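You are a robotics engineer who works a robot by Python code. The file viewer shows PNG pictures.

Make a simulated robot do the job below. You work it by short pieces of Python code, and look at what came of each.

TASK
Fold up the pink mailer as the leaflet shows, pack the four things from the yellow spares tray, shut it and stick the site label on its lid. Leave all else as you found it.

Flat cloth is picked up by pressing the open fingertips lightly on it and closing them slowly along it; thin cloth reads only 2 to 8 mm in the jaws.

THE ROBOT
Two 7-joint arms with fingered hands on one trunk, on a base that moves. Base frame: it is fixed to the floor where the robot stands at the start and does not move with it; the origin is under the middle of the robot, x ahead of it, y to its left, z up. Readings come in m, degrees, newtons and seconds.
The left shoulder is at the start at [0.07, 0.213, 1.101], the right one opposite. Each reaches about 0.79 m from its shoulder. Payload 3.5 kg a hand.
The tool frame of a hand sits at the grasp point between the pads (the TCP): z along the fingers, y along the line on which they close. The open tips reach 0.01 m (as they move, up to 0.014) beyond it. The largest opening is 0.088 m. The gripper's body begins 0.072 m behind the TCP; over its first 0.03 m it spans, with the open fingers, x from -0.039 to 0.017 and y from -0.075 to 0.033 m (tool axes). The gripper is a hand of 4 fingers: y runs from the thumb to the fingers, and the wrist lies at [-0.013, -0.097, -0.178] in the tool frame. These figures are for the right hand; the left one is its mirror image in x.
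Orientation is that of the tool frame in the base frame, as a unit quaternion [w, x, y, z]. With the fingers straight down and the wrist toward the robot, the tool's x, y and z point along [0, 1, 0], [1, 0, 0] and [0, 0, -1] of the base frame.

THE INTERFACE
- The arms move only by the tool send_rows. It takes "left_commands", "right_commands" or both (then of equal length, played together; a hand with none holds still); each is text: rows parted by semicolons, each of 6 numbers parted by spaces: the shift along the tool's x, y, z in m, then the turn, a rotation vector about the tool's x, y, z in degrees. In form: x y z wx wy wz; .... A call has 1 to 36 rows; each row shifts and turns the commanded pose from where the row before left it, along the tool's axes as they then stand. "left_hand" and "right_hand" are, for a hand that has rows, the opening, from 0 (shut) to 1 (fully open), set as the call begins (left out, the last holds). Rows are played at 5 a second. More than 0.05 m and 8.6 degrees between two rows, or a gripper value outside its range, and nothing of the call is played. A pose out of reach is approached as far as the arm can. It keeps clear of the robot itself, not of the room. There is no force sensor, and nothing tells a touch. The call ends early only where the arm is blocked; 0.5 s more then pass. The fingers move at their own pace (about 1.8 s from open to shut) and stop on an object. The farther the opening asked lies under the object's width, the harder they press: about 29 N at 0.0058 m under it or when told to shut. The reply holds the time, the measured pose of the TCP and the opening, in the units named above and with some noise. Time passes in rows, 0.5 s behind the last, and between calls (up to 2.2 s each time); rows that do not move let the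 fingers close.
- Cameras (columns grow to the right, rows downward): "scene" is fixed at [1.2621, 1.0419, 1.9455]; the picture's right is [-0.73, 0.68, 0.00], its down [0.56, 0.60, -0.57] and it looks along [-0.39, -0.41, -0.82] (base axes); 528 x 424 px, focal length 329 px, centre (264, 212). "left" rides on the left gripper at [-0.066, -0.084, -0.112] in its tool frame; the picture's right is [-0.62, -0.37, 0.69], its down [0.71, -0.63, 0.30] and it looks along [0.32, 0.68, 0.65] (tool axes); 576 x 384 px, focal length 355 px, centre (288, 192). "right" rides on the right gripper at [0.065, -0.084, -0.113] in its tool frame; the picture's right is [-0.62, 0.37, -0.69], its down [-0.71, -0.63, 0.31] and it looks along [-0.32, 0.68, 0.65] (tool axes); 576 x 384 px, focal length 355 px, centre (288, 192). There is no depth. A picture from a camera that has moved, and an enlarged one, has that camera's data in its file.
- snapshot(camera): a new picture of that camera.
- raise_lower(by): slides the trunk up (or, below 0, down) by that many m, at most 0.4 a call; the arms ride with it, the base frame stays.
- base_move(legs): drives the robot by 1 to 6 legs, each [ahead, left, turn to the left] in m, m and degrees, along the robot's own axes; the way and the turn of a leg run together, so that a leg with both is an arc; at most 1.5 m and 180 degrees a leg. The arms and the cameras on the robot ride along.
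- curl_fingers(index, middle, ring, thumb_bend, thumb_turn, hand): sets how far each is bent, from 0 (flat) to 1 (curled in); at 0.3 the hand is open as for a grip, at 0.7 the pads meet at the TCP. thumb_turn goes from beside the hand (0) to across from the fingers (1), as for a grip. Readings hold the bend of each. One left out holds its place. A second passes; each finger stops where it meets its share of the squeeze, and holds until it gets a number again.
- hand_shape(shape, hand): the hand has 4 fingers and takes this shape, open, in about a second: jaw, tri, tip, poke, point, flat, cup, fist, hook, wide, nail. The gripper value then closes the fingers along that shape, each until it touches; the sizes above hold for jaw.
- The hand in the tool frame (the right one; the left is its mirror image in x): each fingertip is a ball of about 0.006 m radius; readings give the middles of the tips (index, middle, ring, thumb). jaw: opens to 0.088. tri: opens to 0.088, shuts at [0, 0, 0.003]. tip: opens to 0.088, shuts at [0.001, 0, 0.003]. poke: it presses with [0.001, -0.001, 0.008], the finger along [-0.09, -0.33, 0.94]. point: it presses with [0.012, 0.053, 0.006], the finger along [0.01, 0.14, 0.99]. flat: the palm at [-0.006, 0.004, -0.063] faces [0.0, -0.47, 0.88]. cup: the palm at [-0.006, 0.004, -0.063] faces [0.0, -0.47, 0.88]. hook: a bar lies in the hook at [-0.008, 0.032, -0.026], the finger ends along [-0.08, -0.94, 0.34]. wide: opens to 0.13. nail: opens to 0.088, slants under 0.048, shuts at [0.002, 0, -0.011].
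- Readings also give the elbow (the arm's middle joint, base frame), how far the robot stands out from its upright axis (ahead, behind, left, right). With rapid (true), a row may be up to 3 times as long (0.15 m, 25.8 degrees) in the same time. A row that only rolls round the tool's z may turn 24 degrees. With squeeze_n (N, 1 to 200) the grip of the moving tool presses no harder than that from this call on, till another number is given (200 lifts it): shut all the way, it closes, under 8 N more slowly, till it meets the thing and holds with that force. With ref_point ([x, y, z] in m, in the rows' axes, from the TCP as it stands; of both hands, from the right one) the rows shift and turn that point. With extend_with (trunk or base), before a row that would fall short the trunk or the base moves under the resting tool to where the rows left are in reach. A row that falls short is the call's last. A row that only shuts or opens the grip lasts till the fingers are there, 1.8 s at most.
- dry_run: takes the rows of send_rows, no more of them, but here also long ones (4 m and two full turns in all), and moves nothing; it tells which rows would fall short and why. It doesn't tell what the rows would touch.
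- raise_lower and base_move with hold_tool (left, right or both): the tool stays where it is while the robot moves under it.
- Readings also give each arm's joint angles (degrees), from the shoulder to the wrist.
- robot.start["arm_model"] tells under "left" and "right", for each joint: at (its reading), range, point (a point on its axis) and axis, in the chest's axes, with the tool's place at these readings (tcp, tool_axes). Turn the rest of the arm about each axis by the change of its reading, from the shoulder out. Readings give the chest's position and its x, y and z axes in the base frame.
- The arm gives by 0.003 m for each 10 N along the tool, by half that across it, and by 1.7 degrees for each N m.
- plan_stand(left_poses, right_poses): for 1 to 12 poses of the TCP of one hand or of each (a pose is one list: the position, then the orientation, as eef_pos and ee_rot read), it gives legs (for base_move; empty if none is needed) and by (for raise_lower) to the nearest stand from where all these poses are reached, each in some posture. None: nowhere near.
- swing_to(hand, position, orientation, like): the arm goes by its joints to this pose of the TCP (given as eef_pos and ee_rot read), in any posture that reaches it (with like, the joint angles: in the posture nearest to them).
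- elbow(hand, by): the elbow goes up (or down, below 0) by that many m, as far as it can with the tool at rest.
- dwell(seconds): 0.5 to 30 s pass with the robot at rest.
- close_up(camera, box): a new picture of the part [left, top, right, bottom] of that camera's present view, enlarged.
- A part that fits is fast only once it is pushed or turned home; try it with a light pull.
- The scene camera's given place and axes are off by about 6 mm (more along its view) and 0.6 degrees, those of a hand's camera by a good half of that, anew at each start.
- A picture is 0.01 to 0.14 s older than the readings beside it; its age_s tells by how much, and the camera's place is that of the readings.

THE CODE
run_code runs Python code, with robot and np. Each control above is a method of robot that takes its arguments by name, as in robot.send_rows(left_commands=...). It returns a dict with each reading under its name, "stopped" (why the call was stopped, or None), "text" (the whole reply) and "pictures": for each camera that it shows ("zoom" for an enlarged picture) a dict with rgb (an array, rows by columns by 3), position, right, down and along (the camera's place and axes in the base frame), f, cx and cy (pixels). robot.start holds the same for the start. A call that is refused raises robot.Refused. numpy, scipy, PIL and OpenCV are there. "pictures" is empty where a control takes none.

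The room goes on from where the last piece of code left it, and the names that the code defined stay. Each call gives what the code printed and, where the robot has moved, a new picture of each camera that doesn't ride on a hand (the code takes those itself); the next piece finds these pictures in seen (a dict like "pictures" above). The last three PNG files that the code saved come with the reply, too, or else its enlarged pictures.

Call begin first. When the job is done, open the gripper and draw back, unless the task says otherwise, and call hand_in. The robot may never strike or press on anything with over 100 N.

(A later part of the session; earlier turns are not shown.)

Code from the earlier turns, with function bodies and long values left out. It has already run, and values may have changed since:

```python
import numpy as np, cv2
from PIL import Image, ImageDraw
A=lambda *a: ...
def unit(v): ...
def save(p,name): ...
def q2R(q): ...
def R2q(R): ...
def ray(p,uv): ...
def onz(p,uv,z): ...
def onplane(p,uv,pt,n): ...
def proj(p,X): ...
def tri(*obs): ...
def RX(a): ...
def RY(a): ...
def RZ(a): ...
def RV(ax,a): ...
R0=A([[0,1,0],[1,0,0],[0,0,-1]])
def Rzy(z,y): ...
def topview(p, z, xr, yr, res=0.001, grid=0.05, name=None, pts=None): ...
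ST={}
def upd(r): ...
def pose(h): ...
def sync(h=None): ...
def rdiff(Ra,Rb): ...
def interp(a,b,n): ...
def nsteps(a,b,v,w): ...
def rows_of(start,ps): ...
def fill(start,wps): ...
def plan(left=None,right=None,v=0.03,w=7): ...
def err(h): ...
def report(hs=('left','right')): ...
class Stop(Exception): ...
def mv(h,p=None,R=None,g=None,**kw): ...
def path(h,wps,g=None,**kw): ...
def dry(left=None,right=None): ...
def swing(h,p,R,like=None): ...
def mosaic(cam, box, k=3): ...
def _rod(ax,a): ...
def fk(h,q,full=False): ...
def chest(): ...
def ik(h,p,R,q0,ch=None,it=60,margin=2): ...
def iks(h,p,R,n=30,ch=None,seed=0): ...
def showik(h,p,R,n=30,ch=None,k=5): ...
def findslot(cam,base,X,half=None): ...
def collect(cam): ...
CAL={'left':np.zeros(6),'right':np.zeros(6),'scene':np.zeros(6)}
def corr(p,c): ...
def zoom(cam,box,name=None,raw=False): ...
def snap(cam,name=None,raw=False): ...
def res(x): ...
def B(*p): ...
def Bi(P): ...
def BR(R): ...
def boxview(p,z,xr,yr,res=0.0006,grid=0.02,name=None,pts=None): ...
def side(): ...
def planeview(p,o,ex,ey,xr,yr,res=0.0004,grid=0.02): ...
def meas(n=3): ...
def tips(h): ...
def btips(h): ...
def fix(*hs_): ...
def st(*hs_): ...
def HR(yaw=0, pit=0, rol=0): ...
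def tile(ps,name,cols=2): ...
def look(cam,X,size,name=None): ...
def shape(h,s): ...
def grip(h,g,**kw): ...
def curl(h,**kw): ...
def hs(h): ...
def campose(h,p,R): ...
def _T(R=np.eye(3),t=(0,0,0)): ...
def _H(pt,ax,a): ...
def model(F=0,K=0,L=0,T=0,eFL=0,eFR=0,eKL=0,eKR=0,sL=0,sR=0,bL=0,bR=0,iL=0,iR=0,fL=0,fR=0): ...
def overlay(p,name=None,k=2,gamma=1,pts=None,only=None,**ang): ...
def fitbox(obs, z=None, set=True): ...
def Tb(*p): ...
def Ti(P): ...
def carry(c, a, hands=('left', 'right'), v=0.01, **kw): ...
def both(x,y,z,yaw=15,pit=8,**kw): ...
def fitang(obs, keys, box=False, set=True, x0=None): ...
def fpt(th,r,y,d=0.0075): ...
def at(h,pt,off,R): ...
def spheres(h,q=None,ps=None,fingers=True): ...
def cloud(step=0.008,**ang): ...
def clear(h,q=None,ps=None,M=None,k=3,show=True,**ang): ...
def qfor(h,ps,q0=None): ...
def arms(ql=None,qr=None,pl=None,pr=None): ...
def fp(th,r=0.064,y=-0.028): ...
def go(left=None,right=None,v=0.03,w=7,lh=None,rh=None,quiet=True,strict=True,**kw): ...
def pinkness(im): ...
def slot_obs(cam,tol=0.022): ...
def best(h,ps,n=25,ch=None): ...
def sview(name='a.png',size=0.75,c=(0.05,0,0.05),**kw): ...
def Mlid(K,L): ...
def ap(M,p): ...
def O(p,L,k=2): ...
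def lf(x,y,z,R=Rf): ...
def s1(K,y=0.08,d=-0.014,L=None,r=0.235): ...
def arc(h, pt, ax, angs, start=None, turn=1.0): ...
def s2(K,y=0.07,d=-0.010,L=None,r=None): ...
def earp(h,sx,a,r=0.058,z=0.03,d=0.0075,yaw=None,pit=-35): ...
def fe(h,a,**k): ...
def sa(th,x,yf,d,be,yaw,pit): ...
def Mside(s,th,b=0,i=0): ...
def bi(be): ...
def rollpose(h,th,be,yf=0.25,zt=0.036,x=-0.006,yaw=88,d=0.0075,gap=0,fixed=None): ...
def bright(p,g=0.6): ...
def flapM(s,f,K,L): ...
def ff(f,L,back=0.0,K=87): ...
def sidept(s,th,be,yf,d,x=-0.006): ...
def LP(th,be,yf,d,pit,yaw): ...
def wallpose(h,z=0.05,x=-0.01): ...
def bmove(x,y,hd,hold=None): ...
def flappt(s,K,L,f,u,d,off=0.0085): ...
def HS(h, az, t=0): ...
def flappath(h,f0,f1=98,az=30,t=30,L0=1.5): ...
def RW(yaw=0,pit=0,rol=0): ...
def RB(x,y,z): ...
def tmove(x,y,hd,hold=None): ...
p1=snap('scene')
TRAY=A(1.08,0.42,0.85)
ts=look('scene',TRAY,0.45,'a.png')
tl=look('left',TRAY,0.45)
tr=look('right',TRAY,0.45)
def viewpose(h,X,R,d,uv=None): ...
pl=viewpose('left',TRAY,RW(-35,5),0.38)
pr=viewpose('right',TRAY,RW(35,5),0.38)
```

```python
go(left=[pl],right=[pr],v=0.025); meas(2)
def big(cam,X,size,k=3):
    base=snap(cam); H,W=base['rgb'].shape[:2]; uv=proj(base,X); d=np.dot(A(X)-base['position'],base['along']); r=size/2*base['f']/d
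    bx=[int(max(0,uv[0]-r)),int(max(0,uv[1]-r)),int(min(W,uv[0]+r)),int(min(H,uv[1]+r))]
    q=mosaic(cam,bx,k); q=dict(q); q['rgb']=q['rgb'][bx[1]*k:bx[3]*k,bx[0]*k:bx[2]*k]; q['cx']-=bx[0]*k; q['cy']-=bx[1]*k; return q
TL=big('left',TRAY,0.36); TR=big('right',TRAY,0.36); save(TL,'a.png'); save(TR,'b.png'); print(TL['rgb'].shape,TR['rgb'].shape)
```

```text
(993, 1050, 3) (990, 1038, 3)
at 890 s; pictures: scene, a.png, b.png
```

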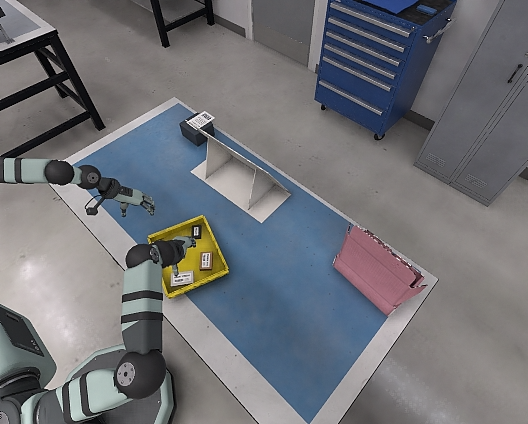

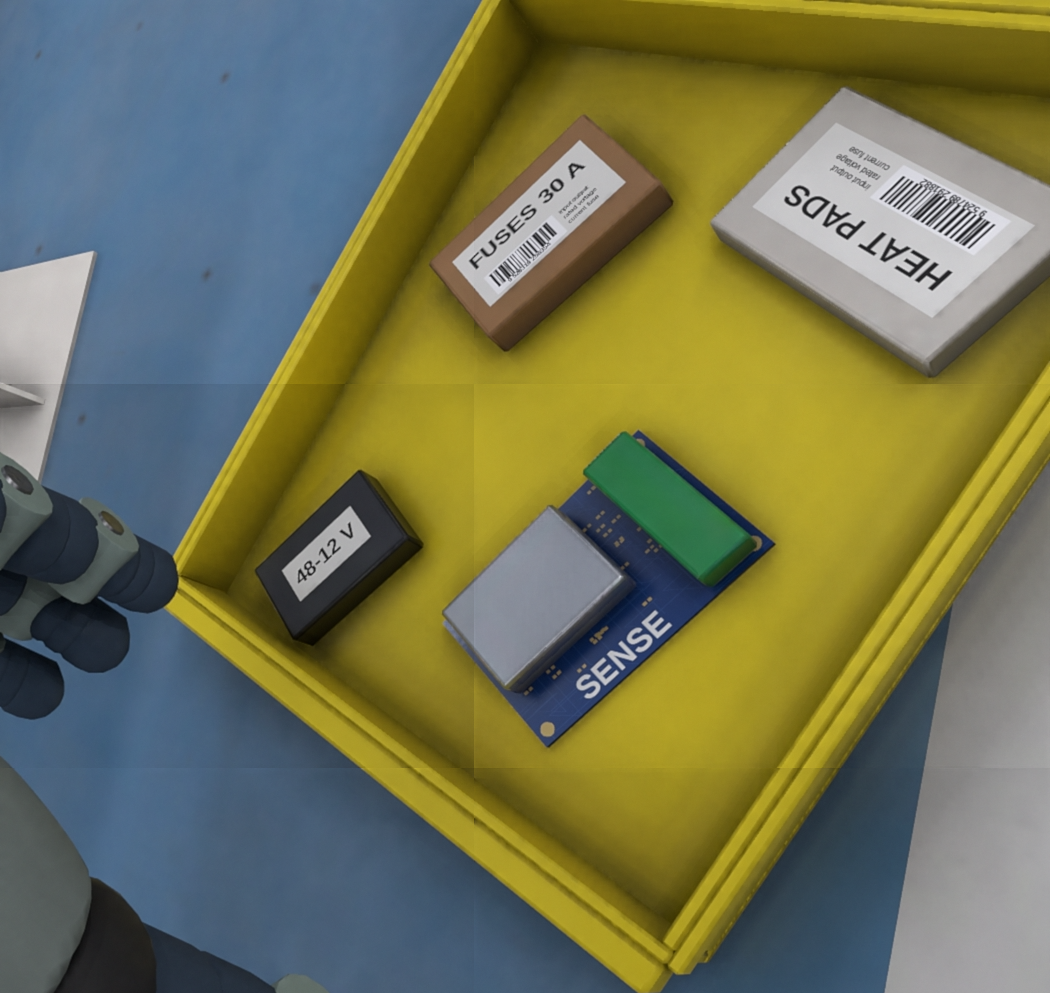

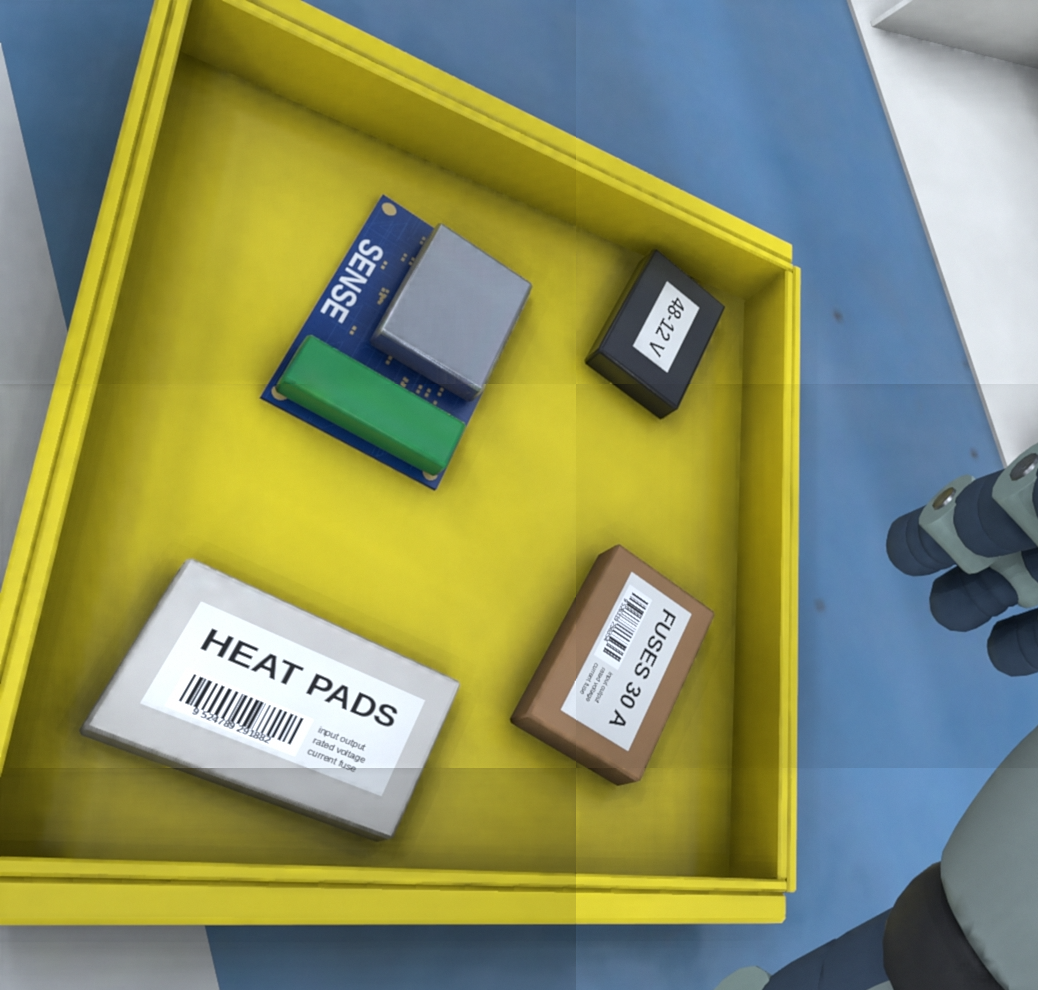

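```python
def T2(a,b): X,e=tri((TL,a),(TR,b)); return X,e[0]
D={'heat':[((712,222),(459,681)),((845,88),(393,833)),((932,360),(191,560))],
'fuse':[((431,264),(713,612)),((585,115),(639,780)),((664,186),(531,711)),((500,340),(619,545))],
'conv':[((256,570),(724,306)),((361,470),(677,405)),((408,536),(600,352)),((295,638),(658,252))],
'pcb':[((548,746),(385,195)),((774,544),(262,398)),((638,431),(435,489))],
'can':[((444,612),(531,284)),((552,506),(480,388)),((626,578),(379,331)),((508,685),(440,225))],
'green':[((584,470),(464,421)),((624,432),(440,466)),((748,535),(285,379)),((706,574),(311,336))],
'rim':[((183,577),(786,266))],'floor':[((228,590),(742,298))]}
IT={}
for n,c in D.items():
    r=[T2(*x) for x in c]; P=A([x[0] for x in r]); IT[n]=P; print(n,np.round(P,4).tolist(),[x[1] for x in r])
    if len(P)>2: print('   sides',[ (round(float(np.linalg.norm((P[(i+1)%len(P)]-P[i])[:2])*1000),1),round(float(np.degrees(np.arctan2(*(P[(i+1)%len(P)]-P[i])[1::-1]))),1)) for i in range(len(P))],'z',round(P[:,2].mean()-0.8393,4))
zr=IT['rim'][0][2]
print('rim',onz(TL,(183,577),zr),onz(TL,(668,948),zr),onz(TR,(782,878),zr),onz(ts,(172,412),zr))
tile([np.asarray(topview(TR,0.858,(0.92,1.28),(0.23,0.62),0.0006,0.05)),np.asarray(topview(TL,0.858,(0.92,1.28),(0.23,0.62),0.0006,0.05))],'a.png')
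```

```text
heat [[1.1173, 0.4924, 0.8621], [1.1437, 0.5318, 0.8626], [1.182, 0.4501, 0.8616]] [0.0011, 0.0014, 0.0016]
   sides [(47.4, 56.2), (90.2, -64.9), (77.3, 146.8)] z 0.0228
fuse [[1.0224, 0.4814, 0.8639], [1.0658, 0.5337, 0.8642], [1.0987, 0.5052, 0.8636], [1.0557, 0.4539, 0.8617]] [0.0013, 0.0014, 0.0023, 0.003]
   sides [(67.9, 50.3), (43.5, -40.8), (66.9, -130.0), (43.2, 140.5)] z 0.0241
conv [[0.9845, 0.3583, 0.8626], [1.0187, 0.4021, 0.8636], [1.0447, 0.3816, 0.8609], [1.0097, 0.3374, 0.8601]] [0.0012, 0.0015, 0.0011, 0.0016]
   sides [(55.5, 52.0), (33.1, -38.2), (56.4, -128.4), (32.7, 140.2)] z 0.0225
pcb [[1.1083, 0.3265, 0.8514], [1.1545, 0.3992, 0.8498], [1.1087, 0.4287, 0.851]] [0.0014, 0.001, 0.0007]
   sides [(86.1, 57.5), (54.6, 147.3), (102.1, -90.2)] z 0.0114
can [[1.0673, 0.3585, 0.8621], [1.0935, 0.3984, 0.8627], [1.1217, 0.3802, 0.8611], [1.0959, 0.3408, 0.8619]] [0.0011, 0.0012, 0.001, 0.001]
   sides [(47.7, 56.7), (33.5, -32.8), (47.1, -123.1), (33.7, 148.3)] z 0.0226
green [[1.1014, 0.4105, 0.8643], [1.1098, 0.4244, 0.8615], [1.1511, 0.3978, 0.8616], [1.1433, 0.3848, 0.8636]] [0.0009, 0.0002, 0.001, 0.0016]
   sides [(16.2, 59.0), (49.1, -32.8), (15.2, -120.9), (49.1, 148.5)] z 0.0235
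rim [[0.9646, 0.3474, 0.8806]] [0.0023]
floor [[0.9667, 0.349, 0.8543]] [0.001]
rim [0.9678 0.3473 0.8806] [1.1661 0.2871 0.8806] [1.0282 0.5763 0.8806] [1.2359 0.5268 0.8806]
at 890 s; pictures: a.png
```

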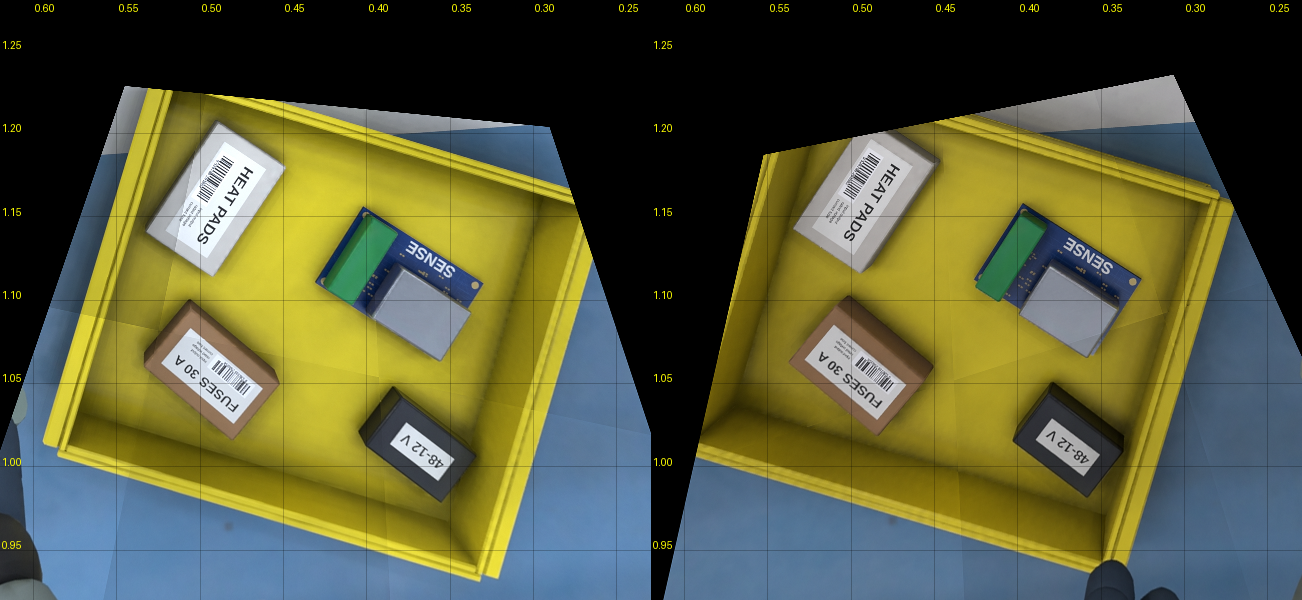

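```python
for n,a,b,c in[('heatA',(712,222),(459,681),(287,302)),('heatD',(932,360),(191,560),(189,315)),('fuseF',(431,264),(713,612),(374,220)),('fuseA',(585,115),(639,780),(370,293)),('conv4',(256,570),(724,306),(322,102)),('pcbE',(774,544),(262,398),(185,259)),('pcbS',(548,746),(385,195),(184,167))]:
    print(n,tri((TL,a),(TR,b),(ts,c)),tri((TL,a),(ts,c))[0],tri((TR,b),(ts,c))[0])
print('fuse bottom',T2((672,203),(511,720)),'conv bottom',T2((423,546),(585,360)))
def vh(p,top,bot,z):
    X=onz(p,top,z); o,d=ray(p,bot); t=np.dot((X-o)[:2],d[:2])/np.dot(d[:2],d[:2]); return z-(o+d*t)[2]
print('heights',vh(TL,(664,186),(672,203),0.862),vh(TR,(531,711),(511,720),0.862),vh(TL,(408,536),(423,546),0.86),vh(TR,(600,352),(585,360),0.86),vh(TL,(932,360),(930,377),0.86),vh(TL,(712,222),(719,240),0.86))
print('leaflet base',T2((94,251),(870,25)) )
print('mat spots',T2((207,274),(820,605)),T2((82,419),(838,315)))
print(onz(TL,(94,251),0.842),onz(TR,(870,25),0.842))
```

```text
heatA (array([1.1143, 0.4953, 0.8539]), [0.0015, 0.0041, 0.0029]) [1.1145 0.4977 0.8523] [1.1115 0.4921 0.8452]
heatD (array([1.1805, 0.4518, 0.8549]), [0.0019, 0.0037, 0.0025]) [1.1809 0.4536 0.8527] [1.1775 0.4455 0.8401]
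fuseF (array([1.0168, 0.4842, 0.8555]), [0.0015, 0.0044, 0.0031]) [1.0167 0.4865 0.8537] [1.0142 0.4819 0.8508]
fuseA (array([1.0611, 0.537 , 0.8564]), [0.0023, 0.0035, 0.002]) [1.0614 0.5391 0.8556] [1.0582 0.535  0.8508]
conv4 (array([0.9793, 0.3586, 0.8557]), [0.0008, 0.004, 0.0034]) [0.9782 0.3599 0.8523] [0.9785 0.3578 0.8549]
pcbE (array([1.1531, 0.4001, 0.8434]), [0.0007, 0.0035, 0.0029]) [1.1531 0.4015 0.8403] [1.1509 0.3948 0.833 ]
pcbS (array([1.1059, 0.3263, 0.8458]), [0.0014, 0.0032, 0.0026]) [1.1051 0.3266 0.8414] [1.1051 0.3259 0.8457]
fuse bottom (array([1.0984, 0.5059, 0.8514]), 0.001) conv bottom (array([1.0456, 0.3808, 0.8515]), 0.0011)
heights 0.00972763036120139 0.015171022187755345 0.010978320737893954 0.009796595147526177 0.009532615223842855 0.010256878235754052
leaflet base (array([1.0831, 0.3901, 1.0482]), 0.0002)
mat spots (array([0.9442, 0.4768, 0.8669]), 0.0215) (array([0.9763, 0.3878, 0.9374]), 0.0151)
[0.7941 0.5076 0.842 ] [0.8206 0.1674 0.842 ]
at 890 s; pictures: none, as the robot has not moved
```

```python
for uv in[(224,77),(207,274),(82,419),(143,165),(314,289)]: print('L',uv,onz(TL,uv,0.8393))
for uv in[(838,315),(820,605),(975,453)]: print('R',uv,onz(TR,uv,0.8393))
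fl=mosaic('left',[200,0,576,384],2); fr=mosaic('right',[0,0,380,384],2)
xr,yr=(0.75,1.3),(0.15,0.75)
tile([np.asarray(topview(p,0.8393,xr,yr,0.001,0.05)) for p in(fl,fr)],'a.png')
print(np.linalg.norm(fl['position']-TL['position']),np.linalg.norm(fr['position']-TR['position']),np.degrees(np.linalg.norm(fl['along']-TL['along'])),np.degrees(np.linalg.norm(fr['along']-TR['along'])),CAL)
```

```text
L (224, 77) [0.8492 0.6    0.8393]
L (207, 274) [0.8821 0.4933 0.8393]
L (82, 419) [0.8253 0.4165 0.8393]
L (143, 165) [0.808  0.5568 0.8393]
L (314, 289) [0.9503 0.4845 0.8393]
R (838, 315) [0.8953 0.3425 0.8393]
R (820, 605) [0.9477 0.4801 0.8393]
R (975, 453) [0.8196 0.4116 0.8393]
3.2707112739606513e-07 5.352100089269714e-08 0.002824962937097457 0.0003748506972726411 {'left': array([ 0.0016, -0.0001,  0.0051,  0.0048,  0.0053, -0.0009]), 'right': array([-0.0018, -0.0038, -0.0064, -0.0046, -0.0032,  0.0001]), 'scene': array([-0.0007, -0.0008,  0.0034,  0.0019, -0.0096, -0.0075])}
at 895 s; pictures: a.png
```

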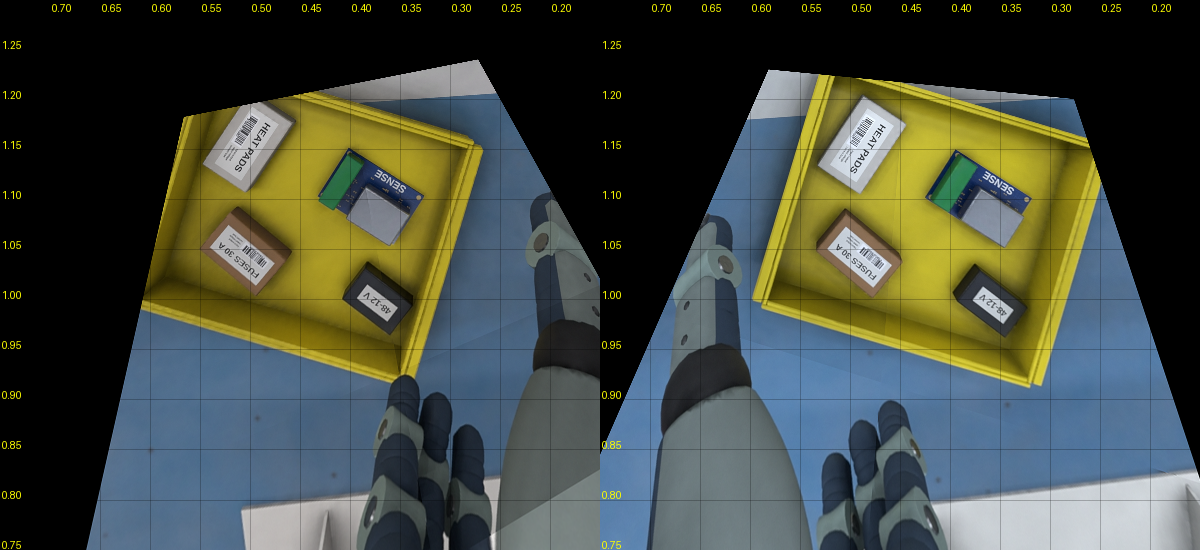

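```python
def avg(n,z): return A([(onz(TL,a,z)+onz(TR,b,z))/2 for a,b in D[n]])
OB={}
P=avg('heat',0.854); OB['heat']=dict(c=(P[1]+P[2])/2,hd=236.5,w=0.0485,l=0.079)
P=avg('fuse',0.8555); OB['fuse']=dict(c=P.mean(0),hd=140,w=0.044,l=0.069)
P=avg('conv',0.854); OB['conv']=dict(c=P.mean(0),hd=141.5,w=0.034,l=0.057)
P=avg('can',0.854); OB['can']=dict(c=P.mean(0),hd=147.3,w=0.034,l=0.048)
print(OB); print(avg('pcb',0.8445))
for n,uvs in(('heat',[(189,315),(287,302),(289,357),(190,371)]),('fuse',[(319,220),(374,220),(370,293),(314,294)]),('conv',[(280,104),(322,102),(322,156),(278,159)]),('can',[(202,162),(243,158),(244,206),(203,211)])):
    print(n,'scene',np.mean([onz(ts,uv,OB[n]['c'][2]) for uv in uvs],0)-OB[n]['c'])
tmove(1.075,-0.71,180,'both')
def gpose(h,n,z,shift=0.006):
    o=OB[n]; R=RZ(o['hd'])@R0; s=1 if h=='right' else -1
    return (A(o['c'][0],o['c'][1],z)+R@A(s*shift,0,0),R)
for dz in(0,-0.05):
  ch=(chest()[0]+A(0,0,dz),chest()[1])
  for h,n in(('right','heat'),('left','fuse'),('left','can'),('right','conv')):
    q,e=ik(h,*gpose(h,n,0.853),ST[h+'_joint angles'],ch,200); print(dz,h,n,np.round(q),round(e,4))
print(ST['chest position'])
```

```text
{'heat': {'c': array([1.1605, 0.4926, 0.854 ]), 'hd': 236.5, 'w': 0.0485, 'l': 0.079}, 'fuse': {'c': array([1.0559, 0.495 , 0.8555]), 'hd': 140, 'w': 0.044, 'l': 0.069}, 'conv': {'c': array([1.0085, 0.3682, 0.854 ]), 'hd': 141.5, 'w': 0.034, 'l': 0.057}, 'can': {'c': array([1.0906, 0.3679, 0.854 ]), 'hd': 147.3, 'w': 0.034, 'l': 0.048}}
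[[1.1053 0.3242 0.8445]
 [1.153  0.3987 0.8445]
 [1.1058 0.4287 0.8445]]
heat scene [0.0002 0.0039 0.    ]
fuse scene [ 0.0002  0.0027 -0.    ]
conv scene [ 0.0019  0.0041 -0.    ]
can scene [ 0.0007  0.0036 -0.    ]
base [1.6069, 0.4672, -176.1] None
0 right heat [ 88.  40.  79. 117.  44.  19. -75.] 0.0
0 left fuse [104.   4.  54.  83.  28.   5. -51.] 0.0
0 left can [108.  27.  50. 104.  27.  15. -54.] 0.0
0 right conv [ 64. -21. 129.  36.   9.  92. -85.] 0.0011
-0.05 right heat [ 95.  41.  83. 120.  51.  14. -68.] 0.0
-0.05 left fuse [110.   6.  56.  86.  31.   2. -48.] 0.0
-0.05 left can [115.  28.  52. 107.  32.  10. -50.] 0.0001
-0.05 right conv [ 68. -21. 135.  40.  20.  98. -79.] 0.0003
[1.6058, 0.4662, 1.143]
at 901 s; pictures: scene
```

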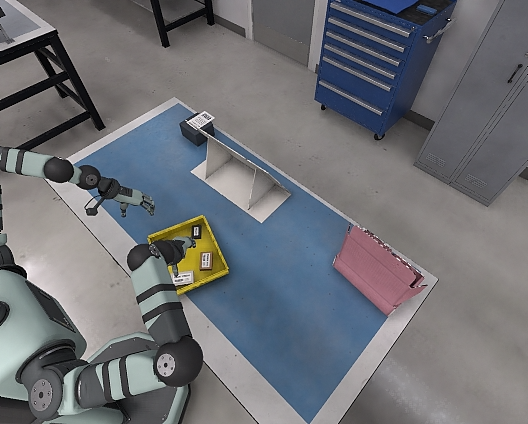

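```python
for n in OB: OB[n]['c'][1]+=0.0015
def rect(n,z=None):
    o=OB[n]; R=RZ(o['hd']); c=o['c'].copy()
    if z is not None: c[2]=z
    return A([c+R@A(a*o['w']/2,b*o['l']/2,0) for a,b in((-1,-1),(-1,1),(1,1),(1,-1))])
def draw(p,polys=(),pts=(),k=2,name=None):
    im=Image.fromarray(cv2.resize(np.asarray(p['rgb']).astype(np.uint8),None,fx=k,fy=k,interpolation=cv2.INTER_CUBIC)); d=ImageDraw.Draw(im,'RGBA')
    for Q in polys:
        uv=proj(p,Q)*k; d.line([tuple(u) for u in uv]+[tuple(uv[0])],fill=(255,0,0,220),width=1)
    for X in pts:
        u=proj(p,X)*k; r=0.006*p['f']*k/np.dot(A(X)-p['position'],p['along']); d.ellipse([u[0]-r,u[1]-r,u[0]+r,u[1]+r],outline=(255,0,255,255))
    if name: im.save(name)
    return np.asarray(im)
def hover_view(h,n,name,zt=0.850):
    T=tips(h); T0=T.copy(); T0[:,2]=zt
    return draw(snap(h),[rect(n)],list(T)+list(T0),2,name)
go(right=[gpose('right','heat',0.97)],rh=0.71,v=0.025); go(right=[gpose('right','heat',0.895)],v=0.015); fix('right'); meas(2)
hover_view('right','heat','a.png'); T=tips('right'); T0=T.copy(); T0[:,2]=0.85
draw(look('left',OB['heat']['c']+A(0,0,0.02),0.22),[rect('heat')],list(T)+list(T0),2,'b.png'); print(T,ST['right_opening'])
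```

```text
[[1.1466 0.4569 0.892 ]
 [1.1354 0.4641 0.8926]
 [1.1228 0.4712 0.8954]
 [1.1846 0.5223 0.8911]] 0.0643
at 908 s; pictures: scene, a.png, b.png
```

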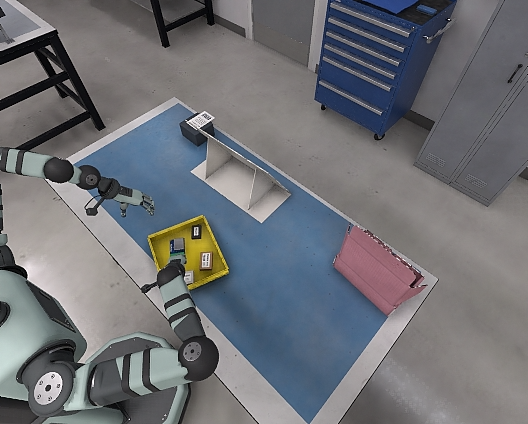

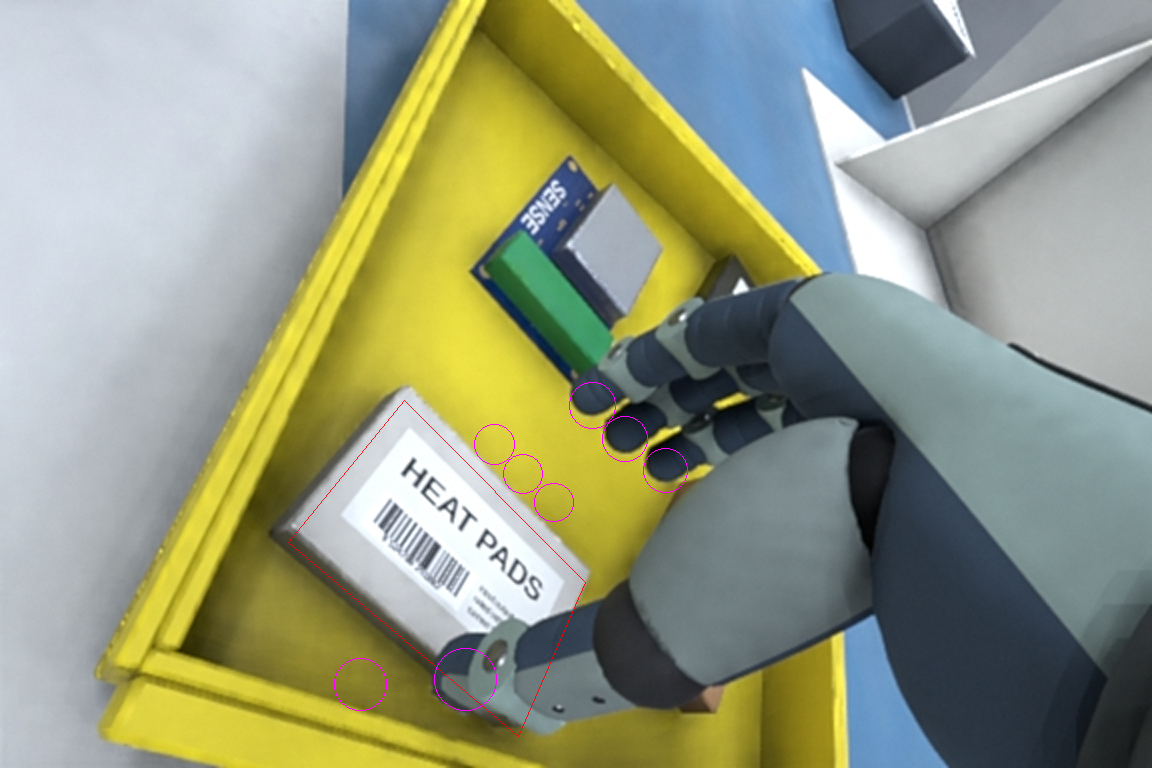

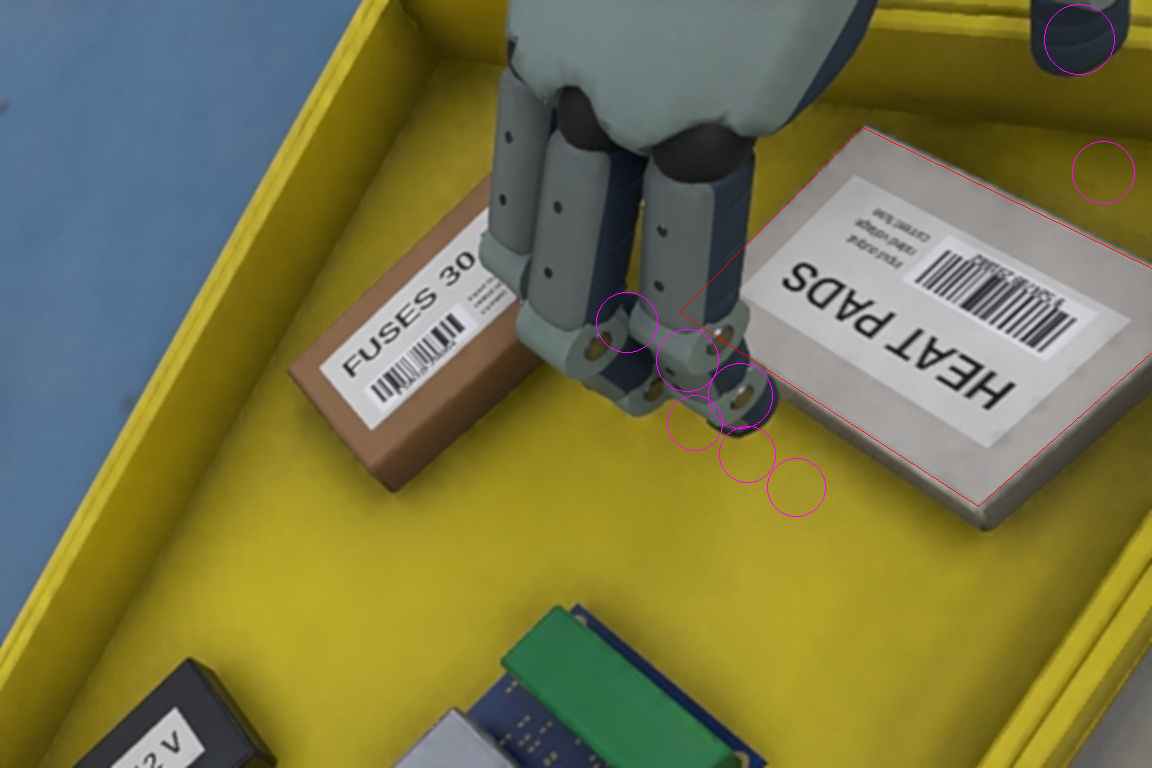

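```python
def down_to(h,n,zs,**kw):
    for z in zs:
        go(**{h:[gpose(h,n,z,**kw)]},v=0.006); meas(2); e=err(h)[0][2]; print('z',z,'err',np.round(err(h)[0]*1000,1),'tips z',np.round(tips(h)[:,2],4))
down_to('right','heat',[0.858,0.854,0.851,0.849])
hover_view('right','heat','a.png');
```

```text
z 0.858 err [-0.2  0.6 -1. ] tips z [0.8542 0.8548 0.8576 0.8542]
z 0.854 err [-1.6  0.6  0. ] tips z [0.8513 0.8512 0.8548 0.8521]
z 0.851 err [-1.4  0.1  2.2] tips z [0.8494 0.8505 0.8532 0.85  ]
z 0.849 err [-1.7 -0.6  3.9] tips z [0.8497 0.8505 0.8528 0.8499]
at 915 s; pictures: scene, a.png
```

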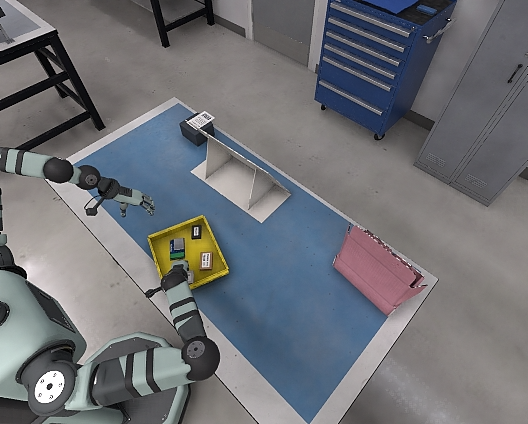

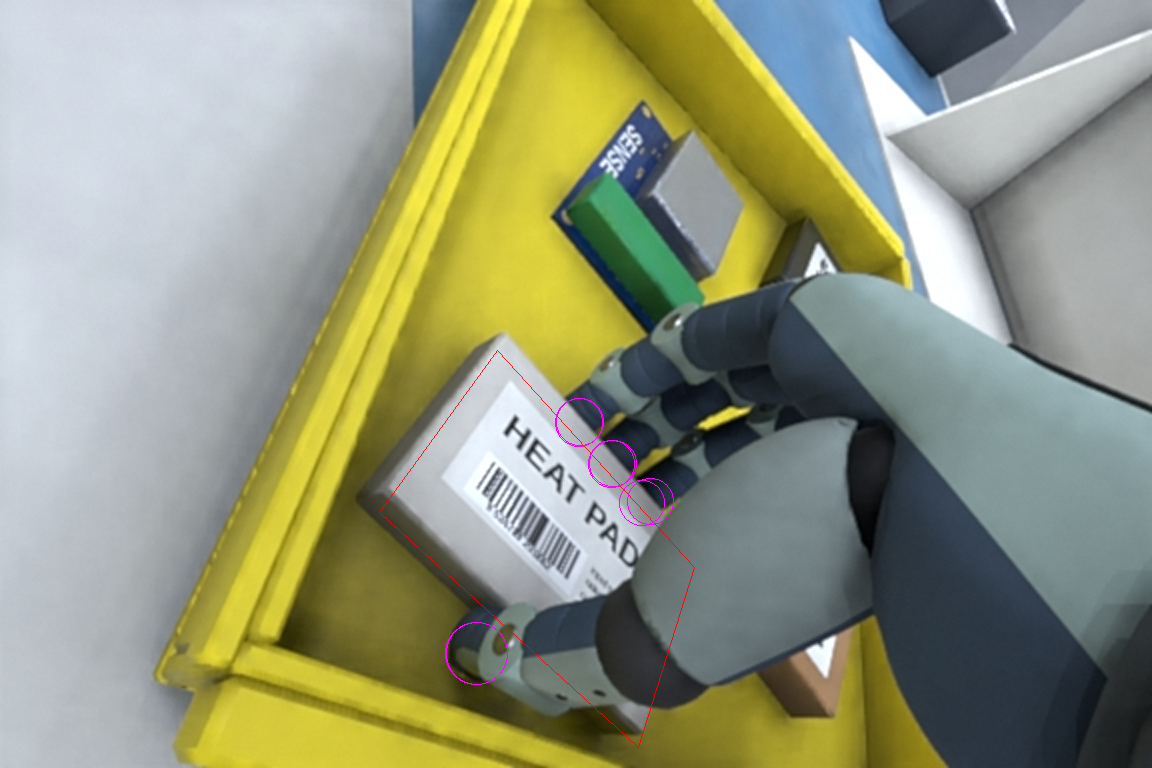

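```python
HOLD={}
def pick(h,n,z=0.8545,sq=15,**kw):
    go(**{h:[gpose(h,n,z,**kw)]},v=0.004); grip(h,0,squeeze_n=sq); grip(h,0); meas(2); print('open',ST[h+'_opening'],ST[h+'_bend'],np.round(A(ST[h+'_fingertips'])*1000,1).tolist())
    p,R=pose(h); HOLD[h]=dict(n=n,z=p[2]-0.8435)
    go(**{h:[gpose(h,n,z+0.02,**kw)]},v=0.004); go(**{h:[gpose(h,n,z+0.09,**kw)]},v=0.012); print('open',ST[h+'_opening'])
pick('right','heat')
tile([snap('right'),look('left',pose('right')[0],0.2)],'a.png')
```

```text
open 0.0432 [0.5, 0.51, 0.51, 0.5, 1.0] [[6.0, 27.9, 3.1], [-9.2, 26.7, 2.6], [-22.1, 26.8, -0.5], [0.9, -29.4, 3.4]]
open 0.0428
at 921 s; pictures: scene, a.png
```

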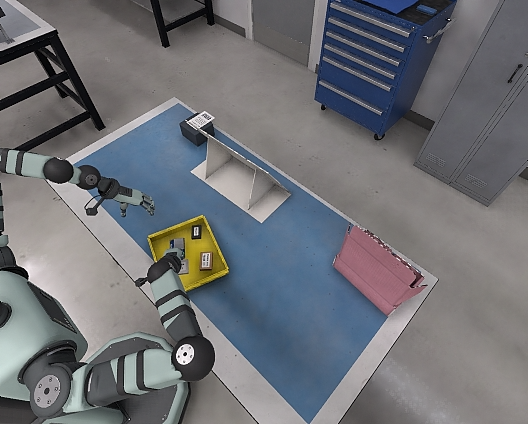

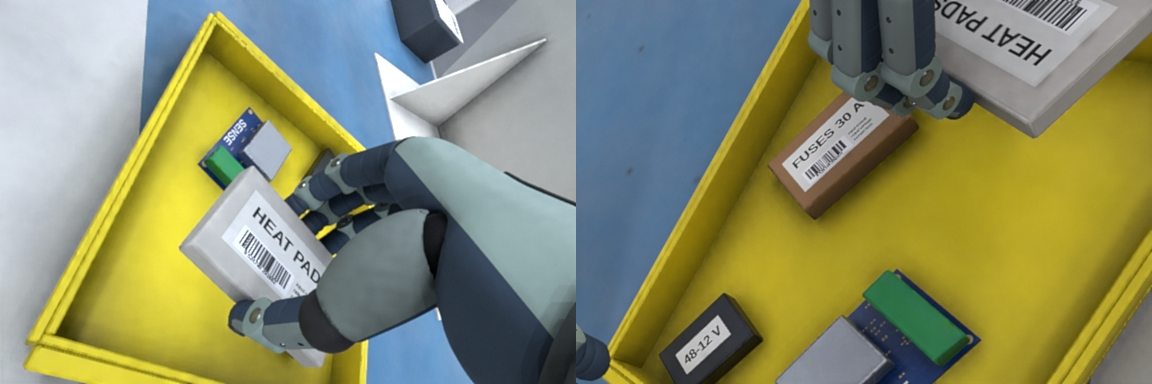

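```python
ref_r=snap('right')
go(right=[(RB(0.5,-0.22,1.03),RW(25,0))],v=0.02,w=5)
go(left=[gpose('left','fuse',0.97)],lh=0.66,v=0.025); go(left=[gpose('left','fuse',0.895)],v=0.015); fix('left'); meas(2); arms()
hover_view('left','fuse','a.png'); print(ST['left_opening'],ST['right_opening'])
```

```text
arms 148 ('J7', 'palm')
0.0563 0.0426
at 932 s; pictures: scene, a.png
```

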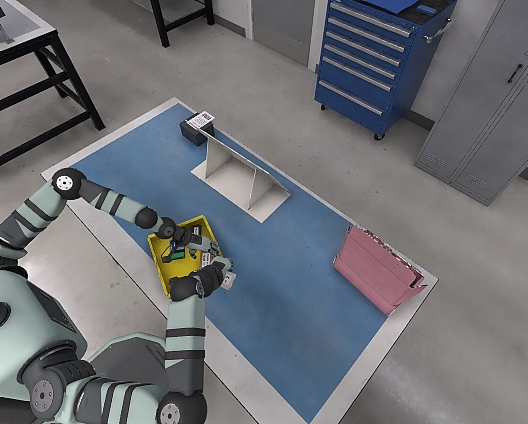

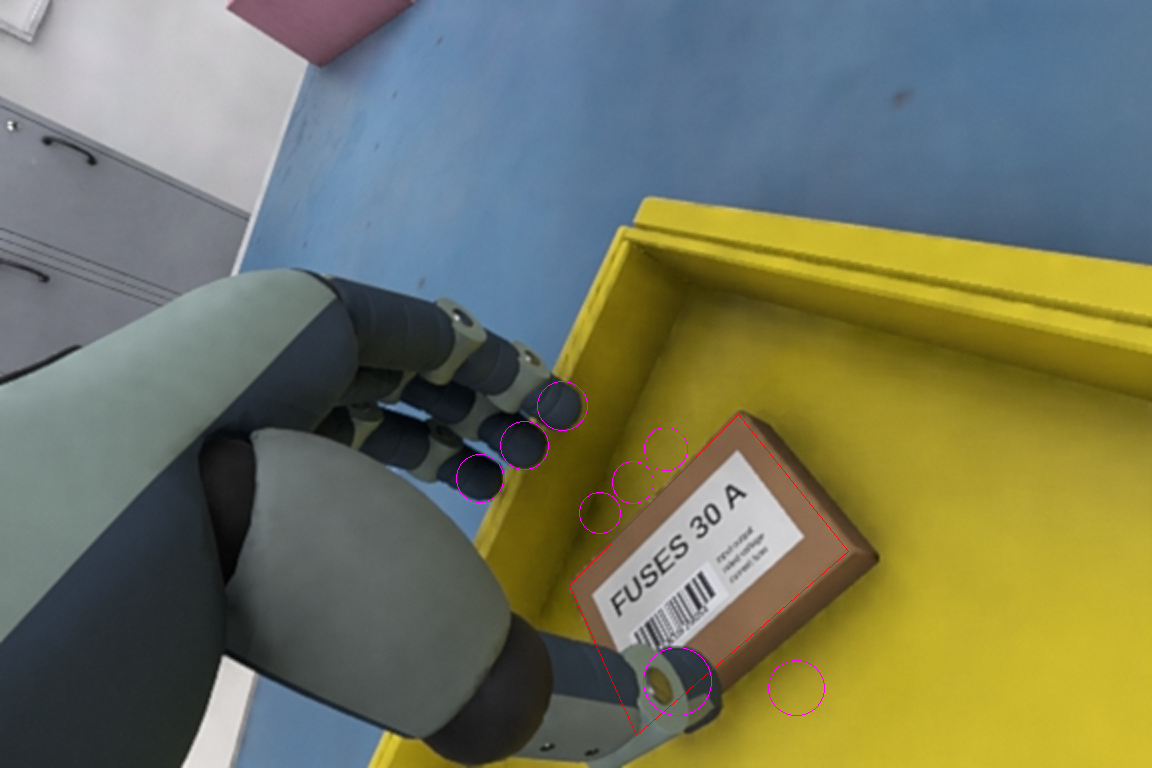

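```python
OB['fuse']['c']+=RZ(140)@A(-0.002,0,0)
go(left=[gpose('left','fuse',0.895,shift=0.013)],v=0.01)
down_to('left','fuse',[0.865,0.857,0.8545],shift=0.013)
hover_view('left','fuse','a.png');
```

```text
z 0.865 err [ 2.  -1.2  1.7] tips z [0.863  0.8638 0.867  0.8648]
z 0.857 err [ 0.8 -0.   1.1] tips z [0.8544 0.8553 0.8585 0.8562]
z 0.8545 err [ 1.8 -2.3  0.8] tips z [0.8516 0.8525 0.8557 0.8534]
at 938 s; pictures: scene, a.png
```

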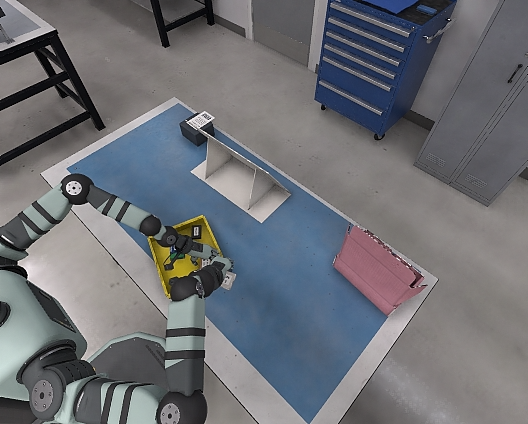

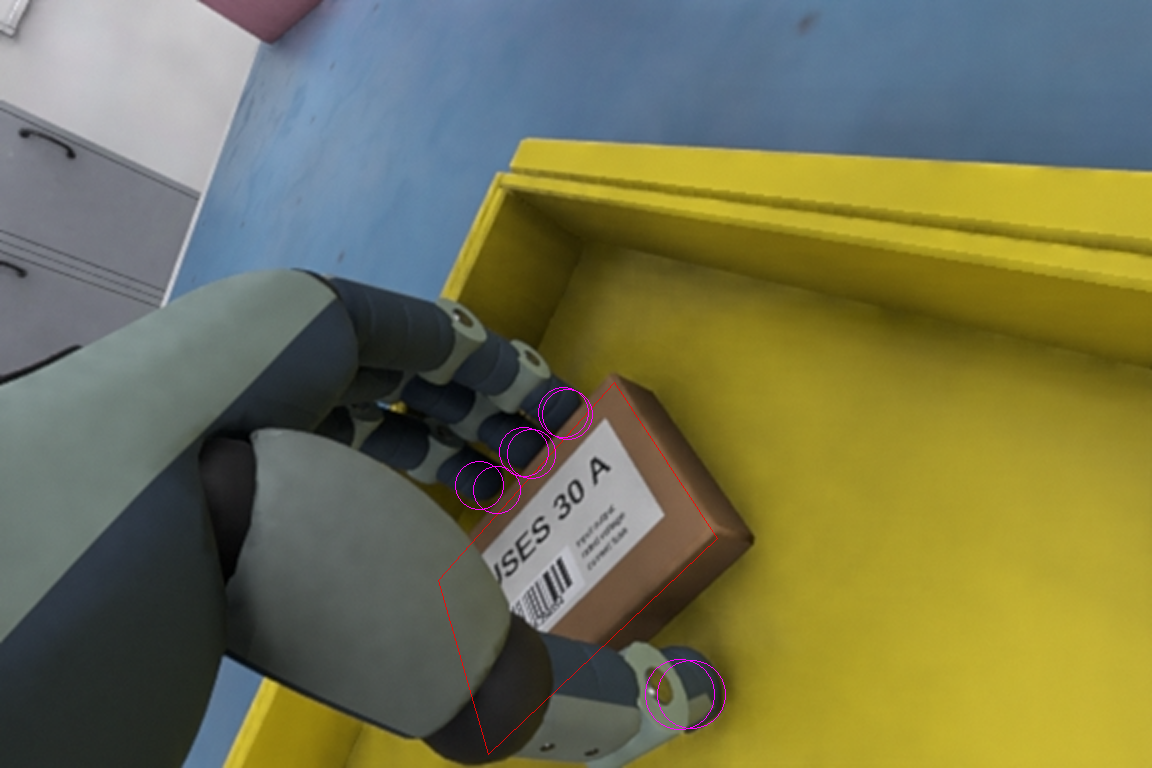

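```python
pick('left','fuse',z=0.8535,shift=0.013); ref_l=snap('left')
z1=look('right',pose('left')[0],0.2)
go(left=[(RB(0.52,0.2,1.06),RW(-20,0))],right=[(RB(0.52,-0.2,1.06),RW(20,0))],v=0.02,w=5); st()
print(ST['trunk travel left (down, up)'])
tile([ref_l,z1,snap('left'),snap('right')],'a.png')
```

```text
open 0.0373 [0.52, 0.52, 0.52, 0.55, 1.0] [[-4.8, 26.6, 3.0], [9.2, 25.8, 3.3], [22.3, 25.9, -0.5], [-1.4, -26.2, 2.8]]
open 0.0378
left B [ 477.1 -699.   219.1] err [-0.6 -1.5  1.1] rot [ 0.1 -0.1 -0.3] op 0.0378 tips [[454.6, -688.2, 216.3], [449.6, -702.4, 216.0], [446.5, -714.2, 219.5], [502.9, -705.0, 217.2]] J [142, 46, 51, 110, 51, -8, -45]
right B [ 437.  -300.9  218.6] err [ 0.4 -1.3  0.6] rot [ 0.1 -0.1  0.4] op 0.0425 tips [[414.8, -317.4, 216.0], [408.8, -305.2, 215.9], [403.3, -292.2, 218.2], [463.5, -287.7, 215.7]] J [122, 50, 81, 107, 69, -2, -51]
[-0.706, 0.134]
at 949 s; pictures: scene, a.png
```

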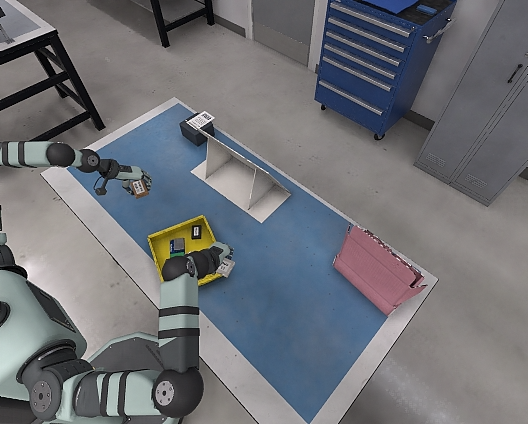

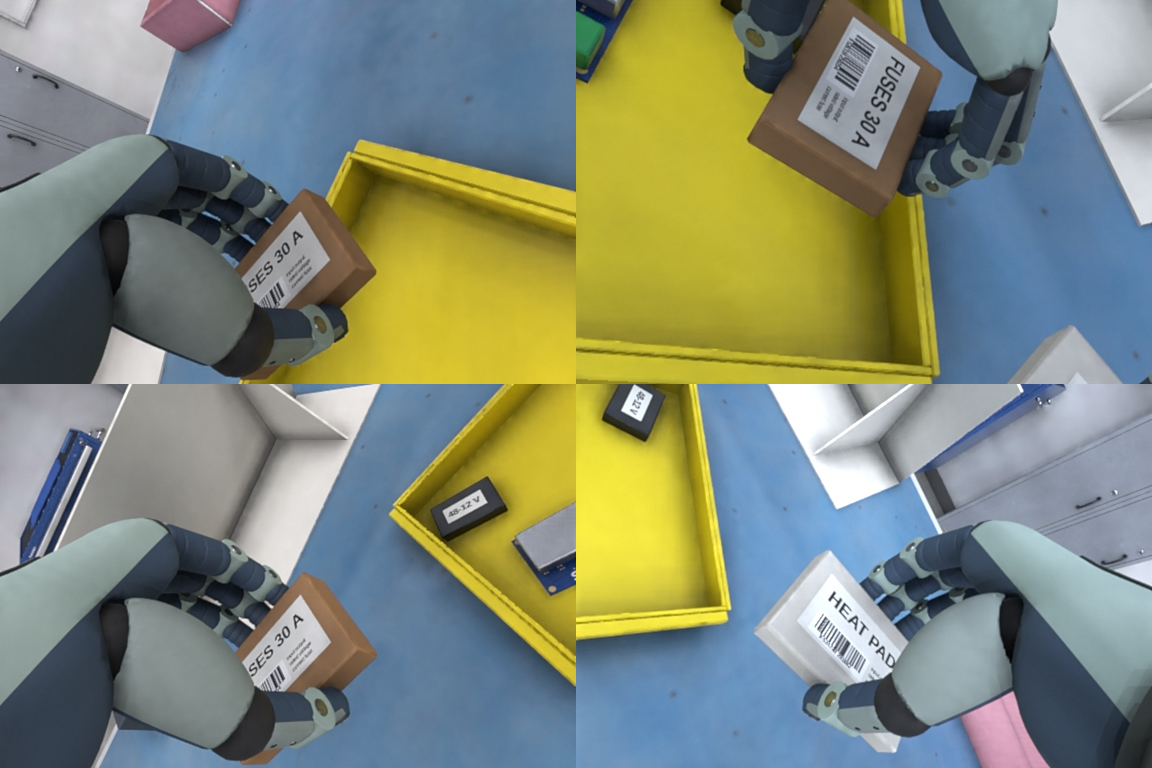

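```python
upd(robot.raise_lower(by=0.13)); meas(1); sync()
def ops(): print('   open',ST['left_opening'],ST['right_opening'])
def to_front():
    for x in[(1.15,-0.9,180),(1.15,-1.5,180),(0.75,-1.9,90),(0,-1.9,90),(-0.41,-1.5,0),(-0.42,-0.3,0)]: tmove(*x); ops()
def to_back():
    for x in[(-0.42,-0.3,0),(-0.41,-1.5,0),(0,-1.9,90),(0.75,-1.9,90),(1.15,-1.5,180),(1.15,-0.8,180)]: tmove(*x)
to_front()
tile([snap('left'),snap('right')],'a.png')
```

```text
base [1.694, 0.2884, -176.9] None
   open 0.0378 0.0431
base [1.7298, -0.305, -176.8] None
   open 0.0377 0.0431
base [1.3565, -0.7379, 92.4] None
   open 0.0377 0.043
base [0.6019, -0.7846, 94.7] None
   open 0.0377 0.0427
base [0.1732, -0.4047, 2.4] None
   open 0.0373 0.0426
base [0.1036, 0.7613, 2.7] None
   open 0.0372 0.0417
at 984 s; pictures: scene, a.png
```

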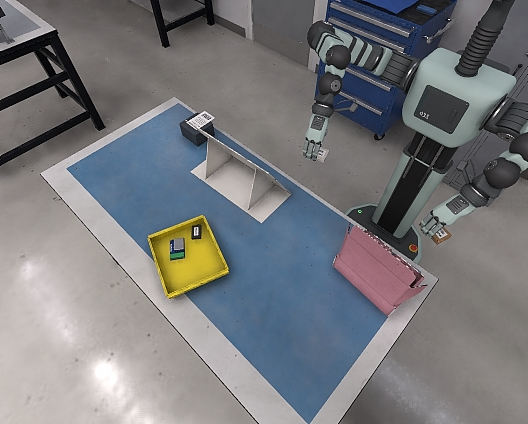

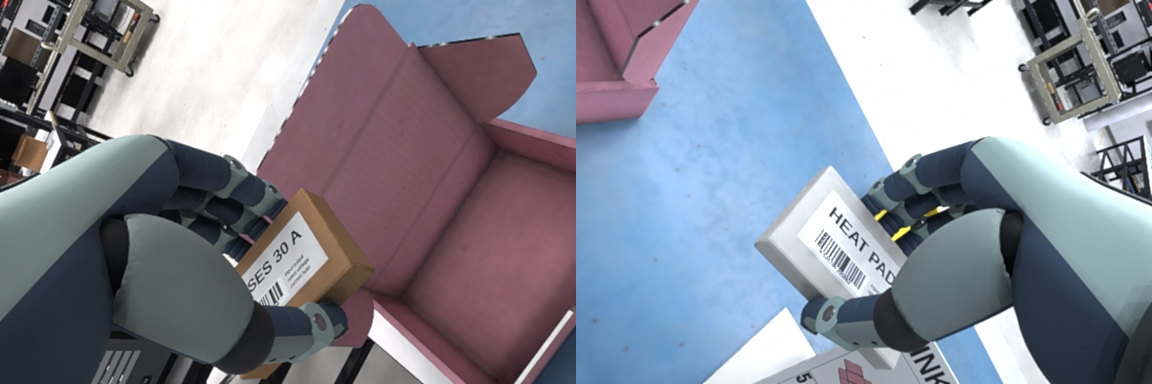

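```python
t=B(-0.53,0,0); bmove(t[0],t[1],-2)
go(left=[(B(-0.06,0.22,0.33),HR(-30))],right=[(B(-0.06,-0.22,0.33),HR(30))],v=0.02,w=5)
upd(robot.raise_lower(by=-0.14)); meas(2); sync(); st(); print(ST['chest position'])
overlay(snap('left'),'a.png'); overlay(snap('right'),'b.png')
for h,y in(('right',-0.04),('left',0.04)):
    for z in(0.01,0.1):
        ps=(B(0.025,y,z),HR(0)); q=qfor(h,ps); print(np.round(q),end=' '); clear(h,q,ps)
    ps=(B(-0.028,y,0.01),HR(0)); q=qfor(h,ps); print(np.round(q),end=' '); clear(h,q,ps)
```

```text
base [0.1154, 0.9659, -1.6] None
left B [-61.9 222.  191.9] err [0. 0. 0.] rot [0. 0. 0.] op 0.0366 tips [[-42.4, 206.0, 188.8], [-34.5, 216.9, 189.2], [-27.3, 228.6, 191.5], [-83.8, 235.7, 189.8]] J [146, 58, 50, 120, 51, -10, -56]
right B [ -60.7 -219.9  189.1] err [0. 0. 0.] rot [0. 0. 0.] op 0.0422 tips [[-41.2, -202.6, 186.0], [-33.7, -215.1, 186.0], [-26.7, -226.2, 187.9], [-86.8, -235.7, 186.6]] J [121, 64, 83, 119, 69, -5, -60]
[0.1213, 0.9652, 1.1302]
[ 97.  15.  72.  91.  65.  29. -15.] right [('palm', 'K', 23), ('palm', 'L', 24), ('cam', 'F', 29)]
[109.  15.  76.  93.  72.  19. -12.] right [('palm', 'L', 22), ('palm', 'fR', 46), ('palm', 'T', 59)]
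[ 99.  16.  71. 105.  71.  32.  -1.] right [('thenar', 'F', 5), ('palm', 'F', 5), ('flange', 'F', 16)]
[110.   7.  52.  93.  50.  19.  -5.] left [('palm', 'K', 23), ('palm', 'L', 24), ('cam', 'F', 29)]
[122.   8.  55.  96.  55.   8.  -4.] left [('palm', 'L', 22), ('palm', 'fL', 45), ('palm', 'T', 59)]
[113.   7.  52. 106.  55.  24.   7.] left [('thenar', 'F', 5), ('palm', 'F', 5), ('flange', 'F', 16)]
at 992 s; pictures: scene, a.png, b.png
```

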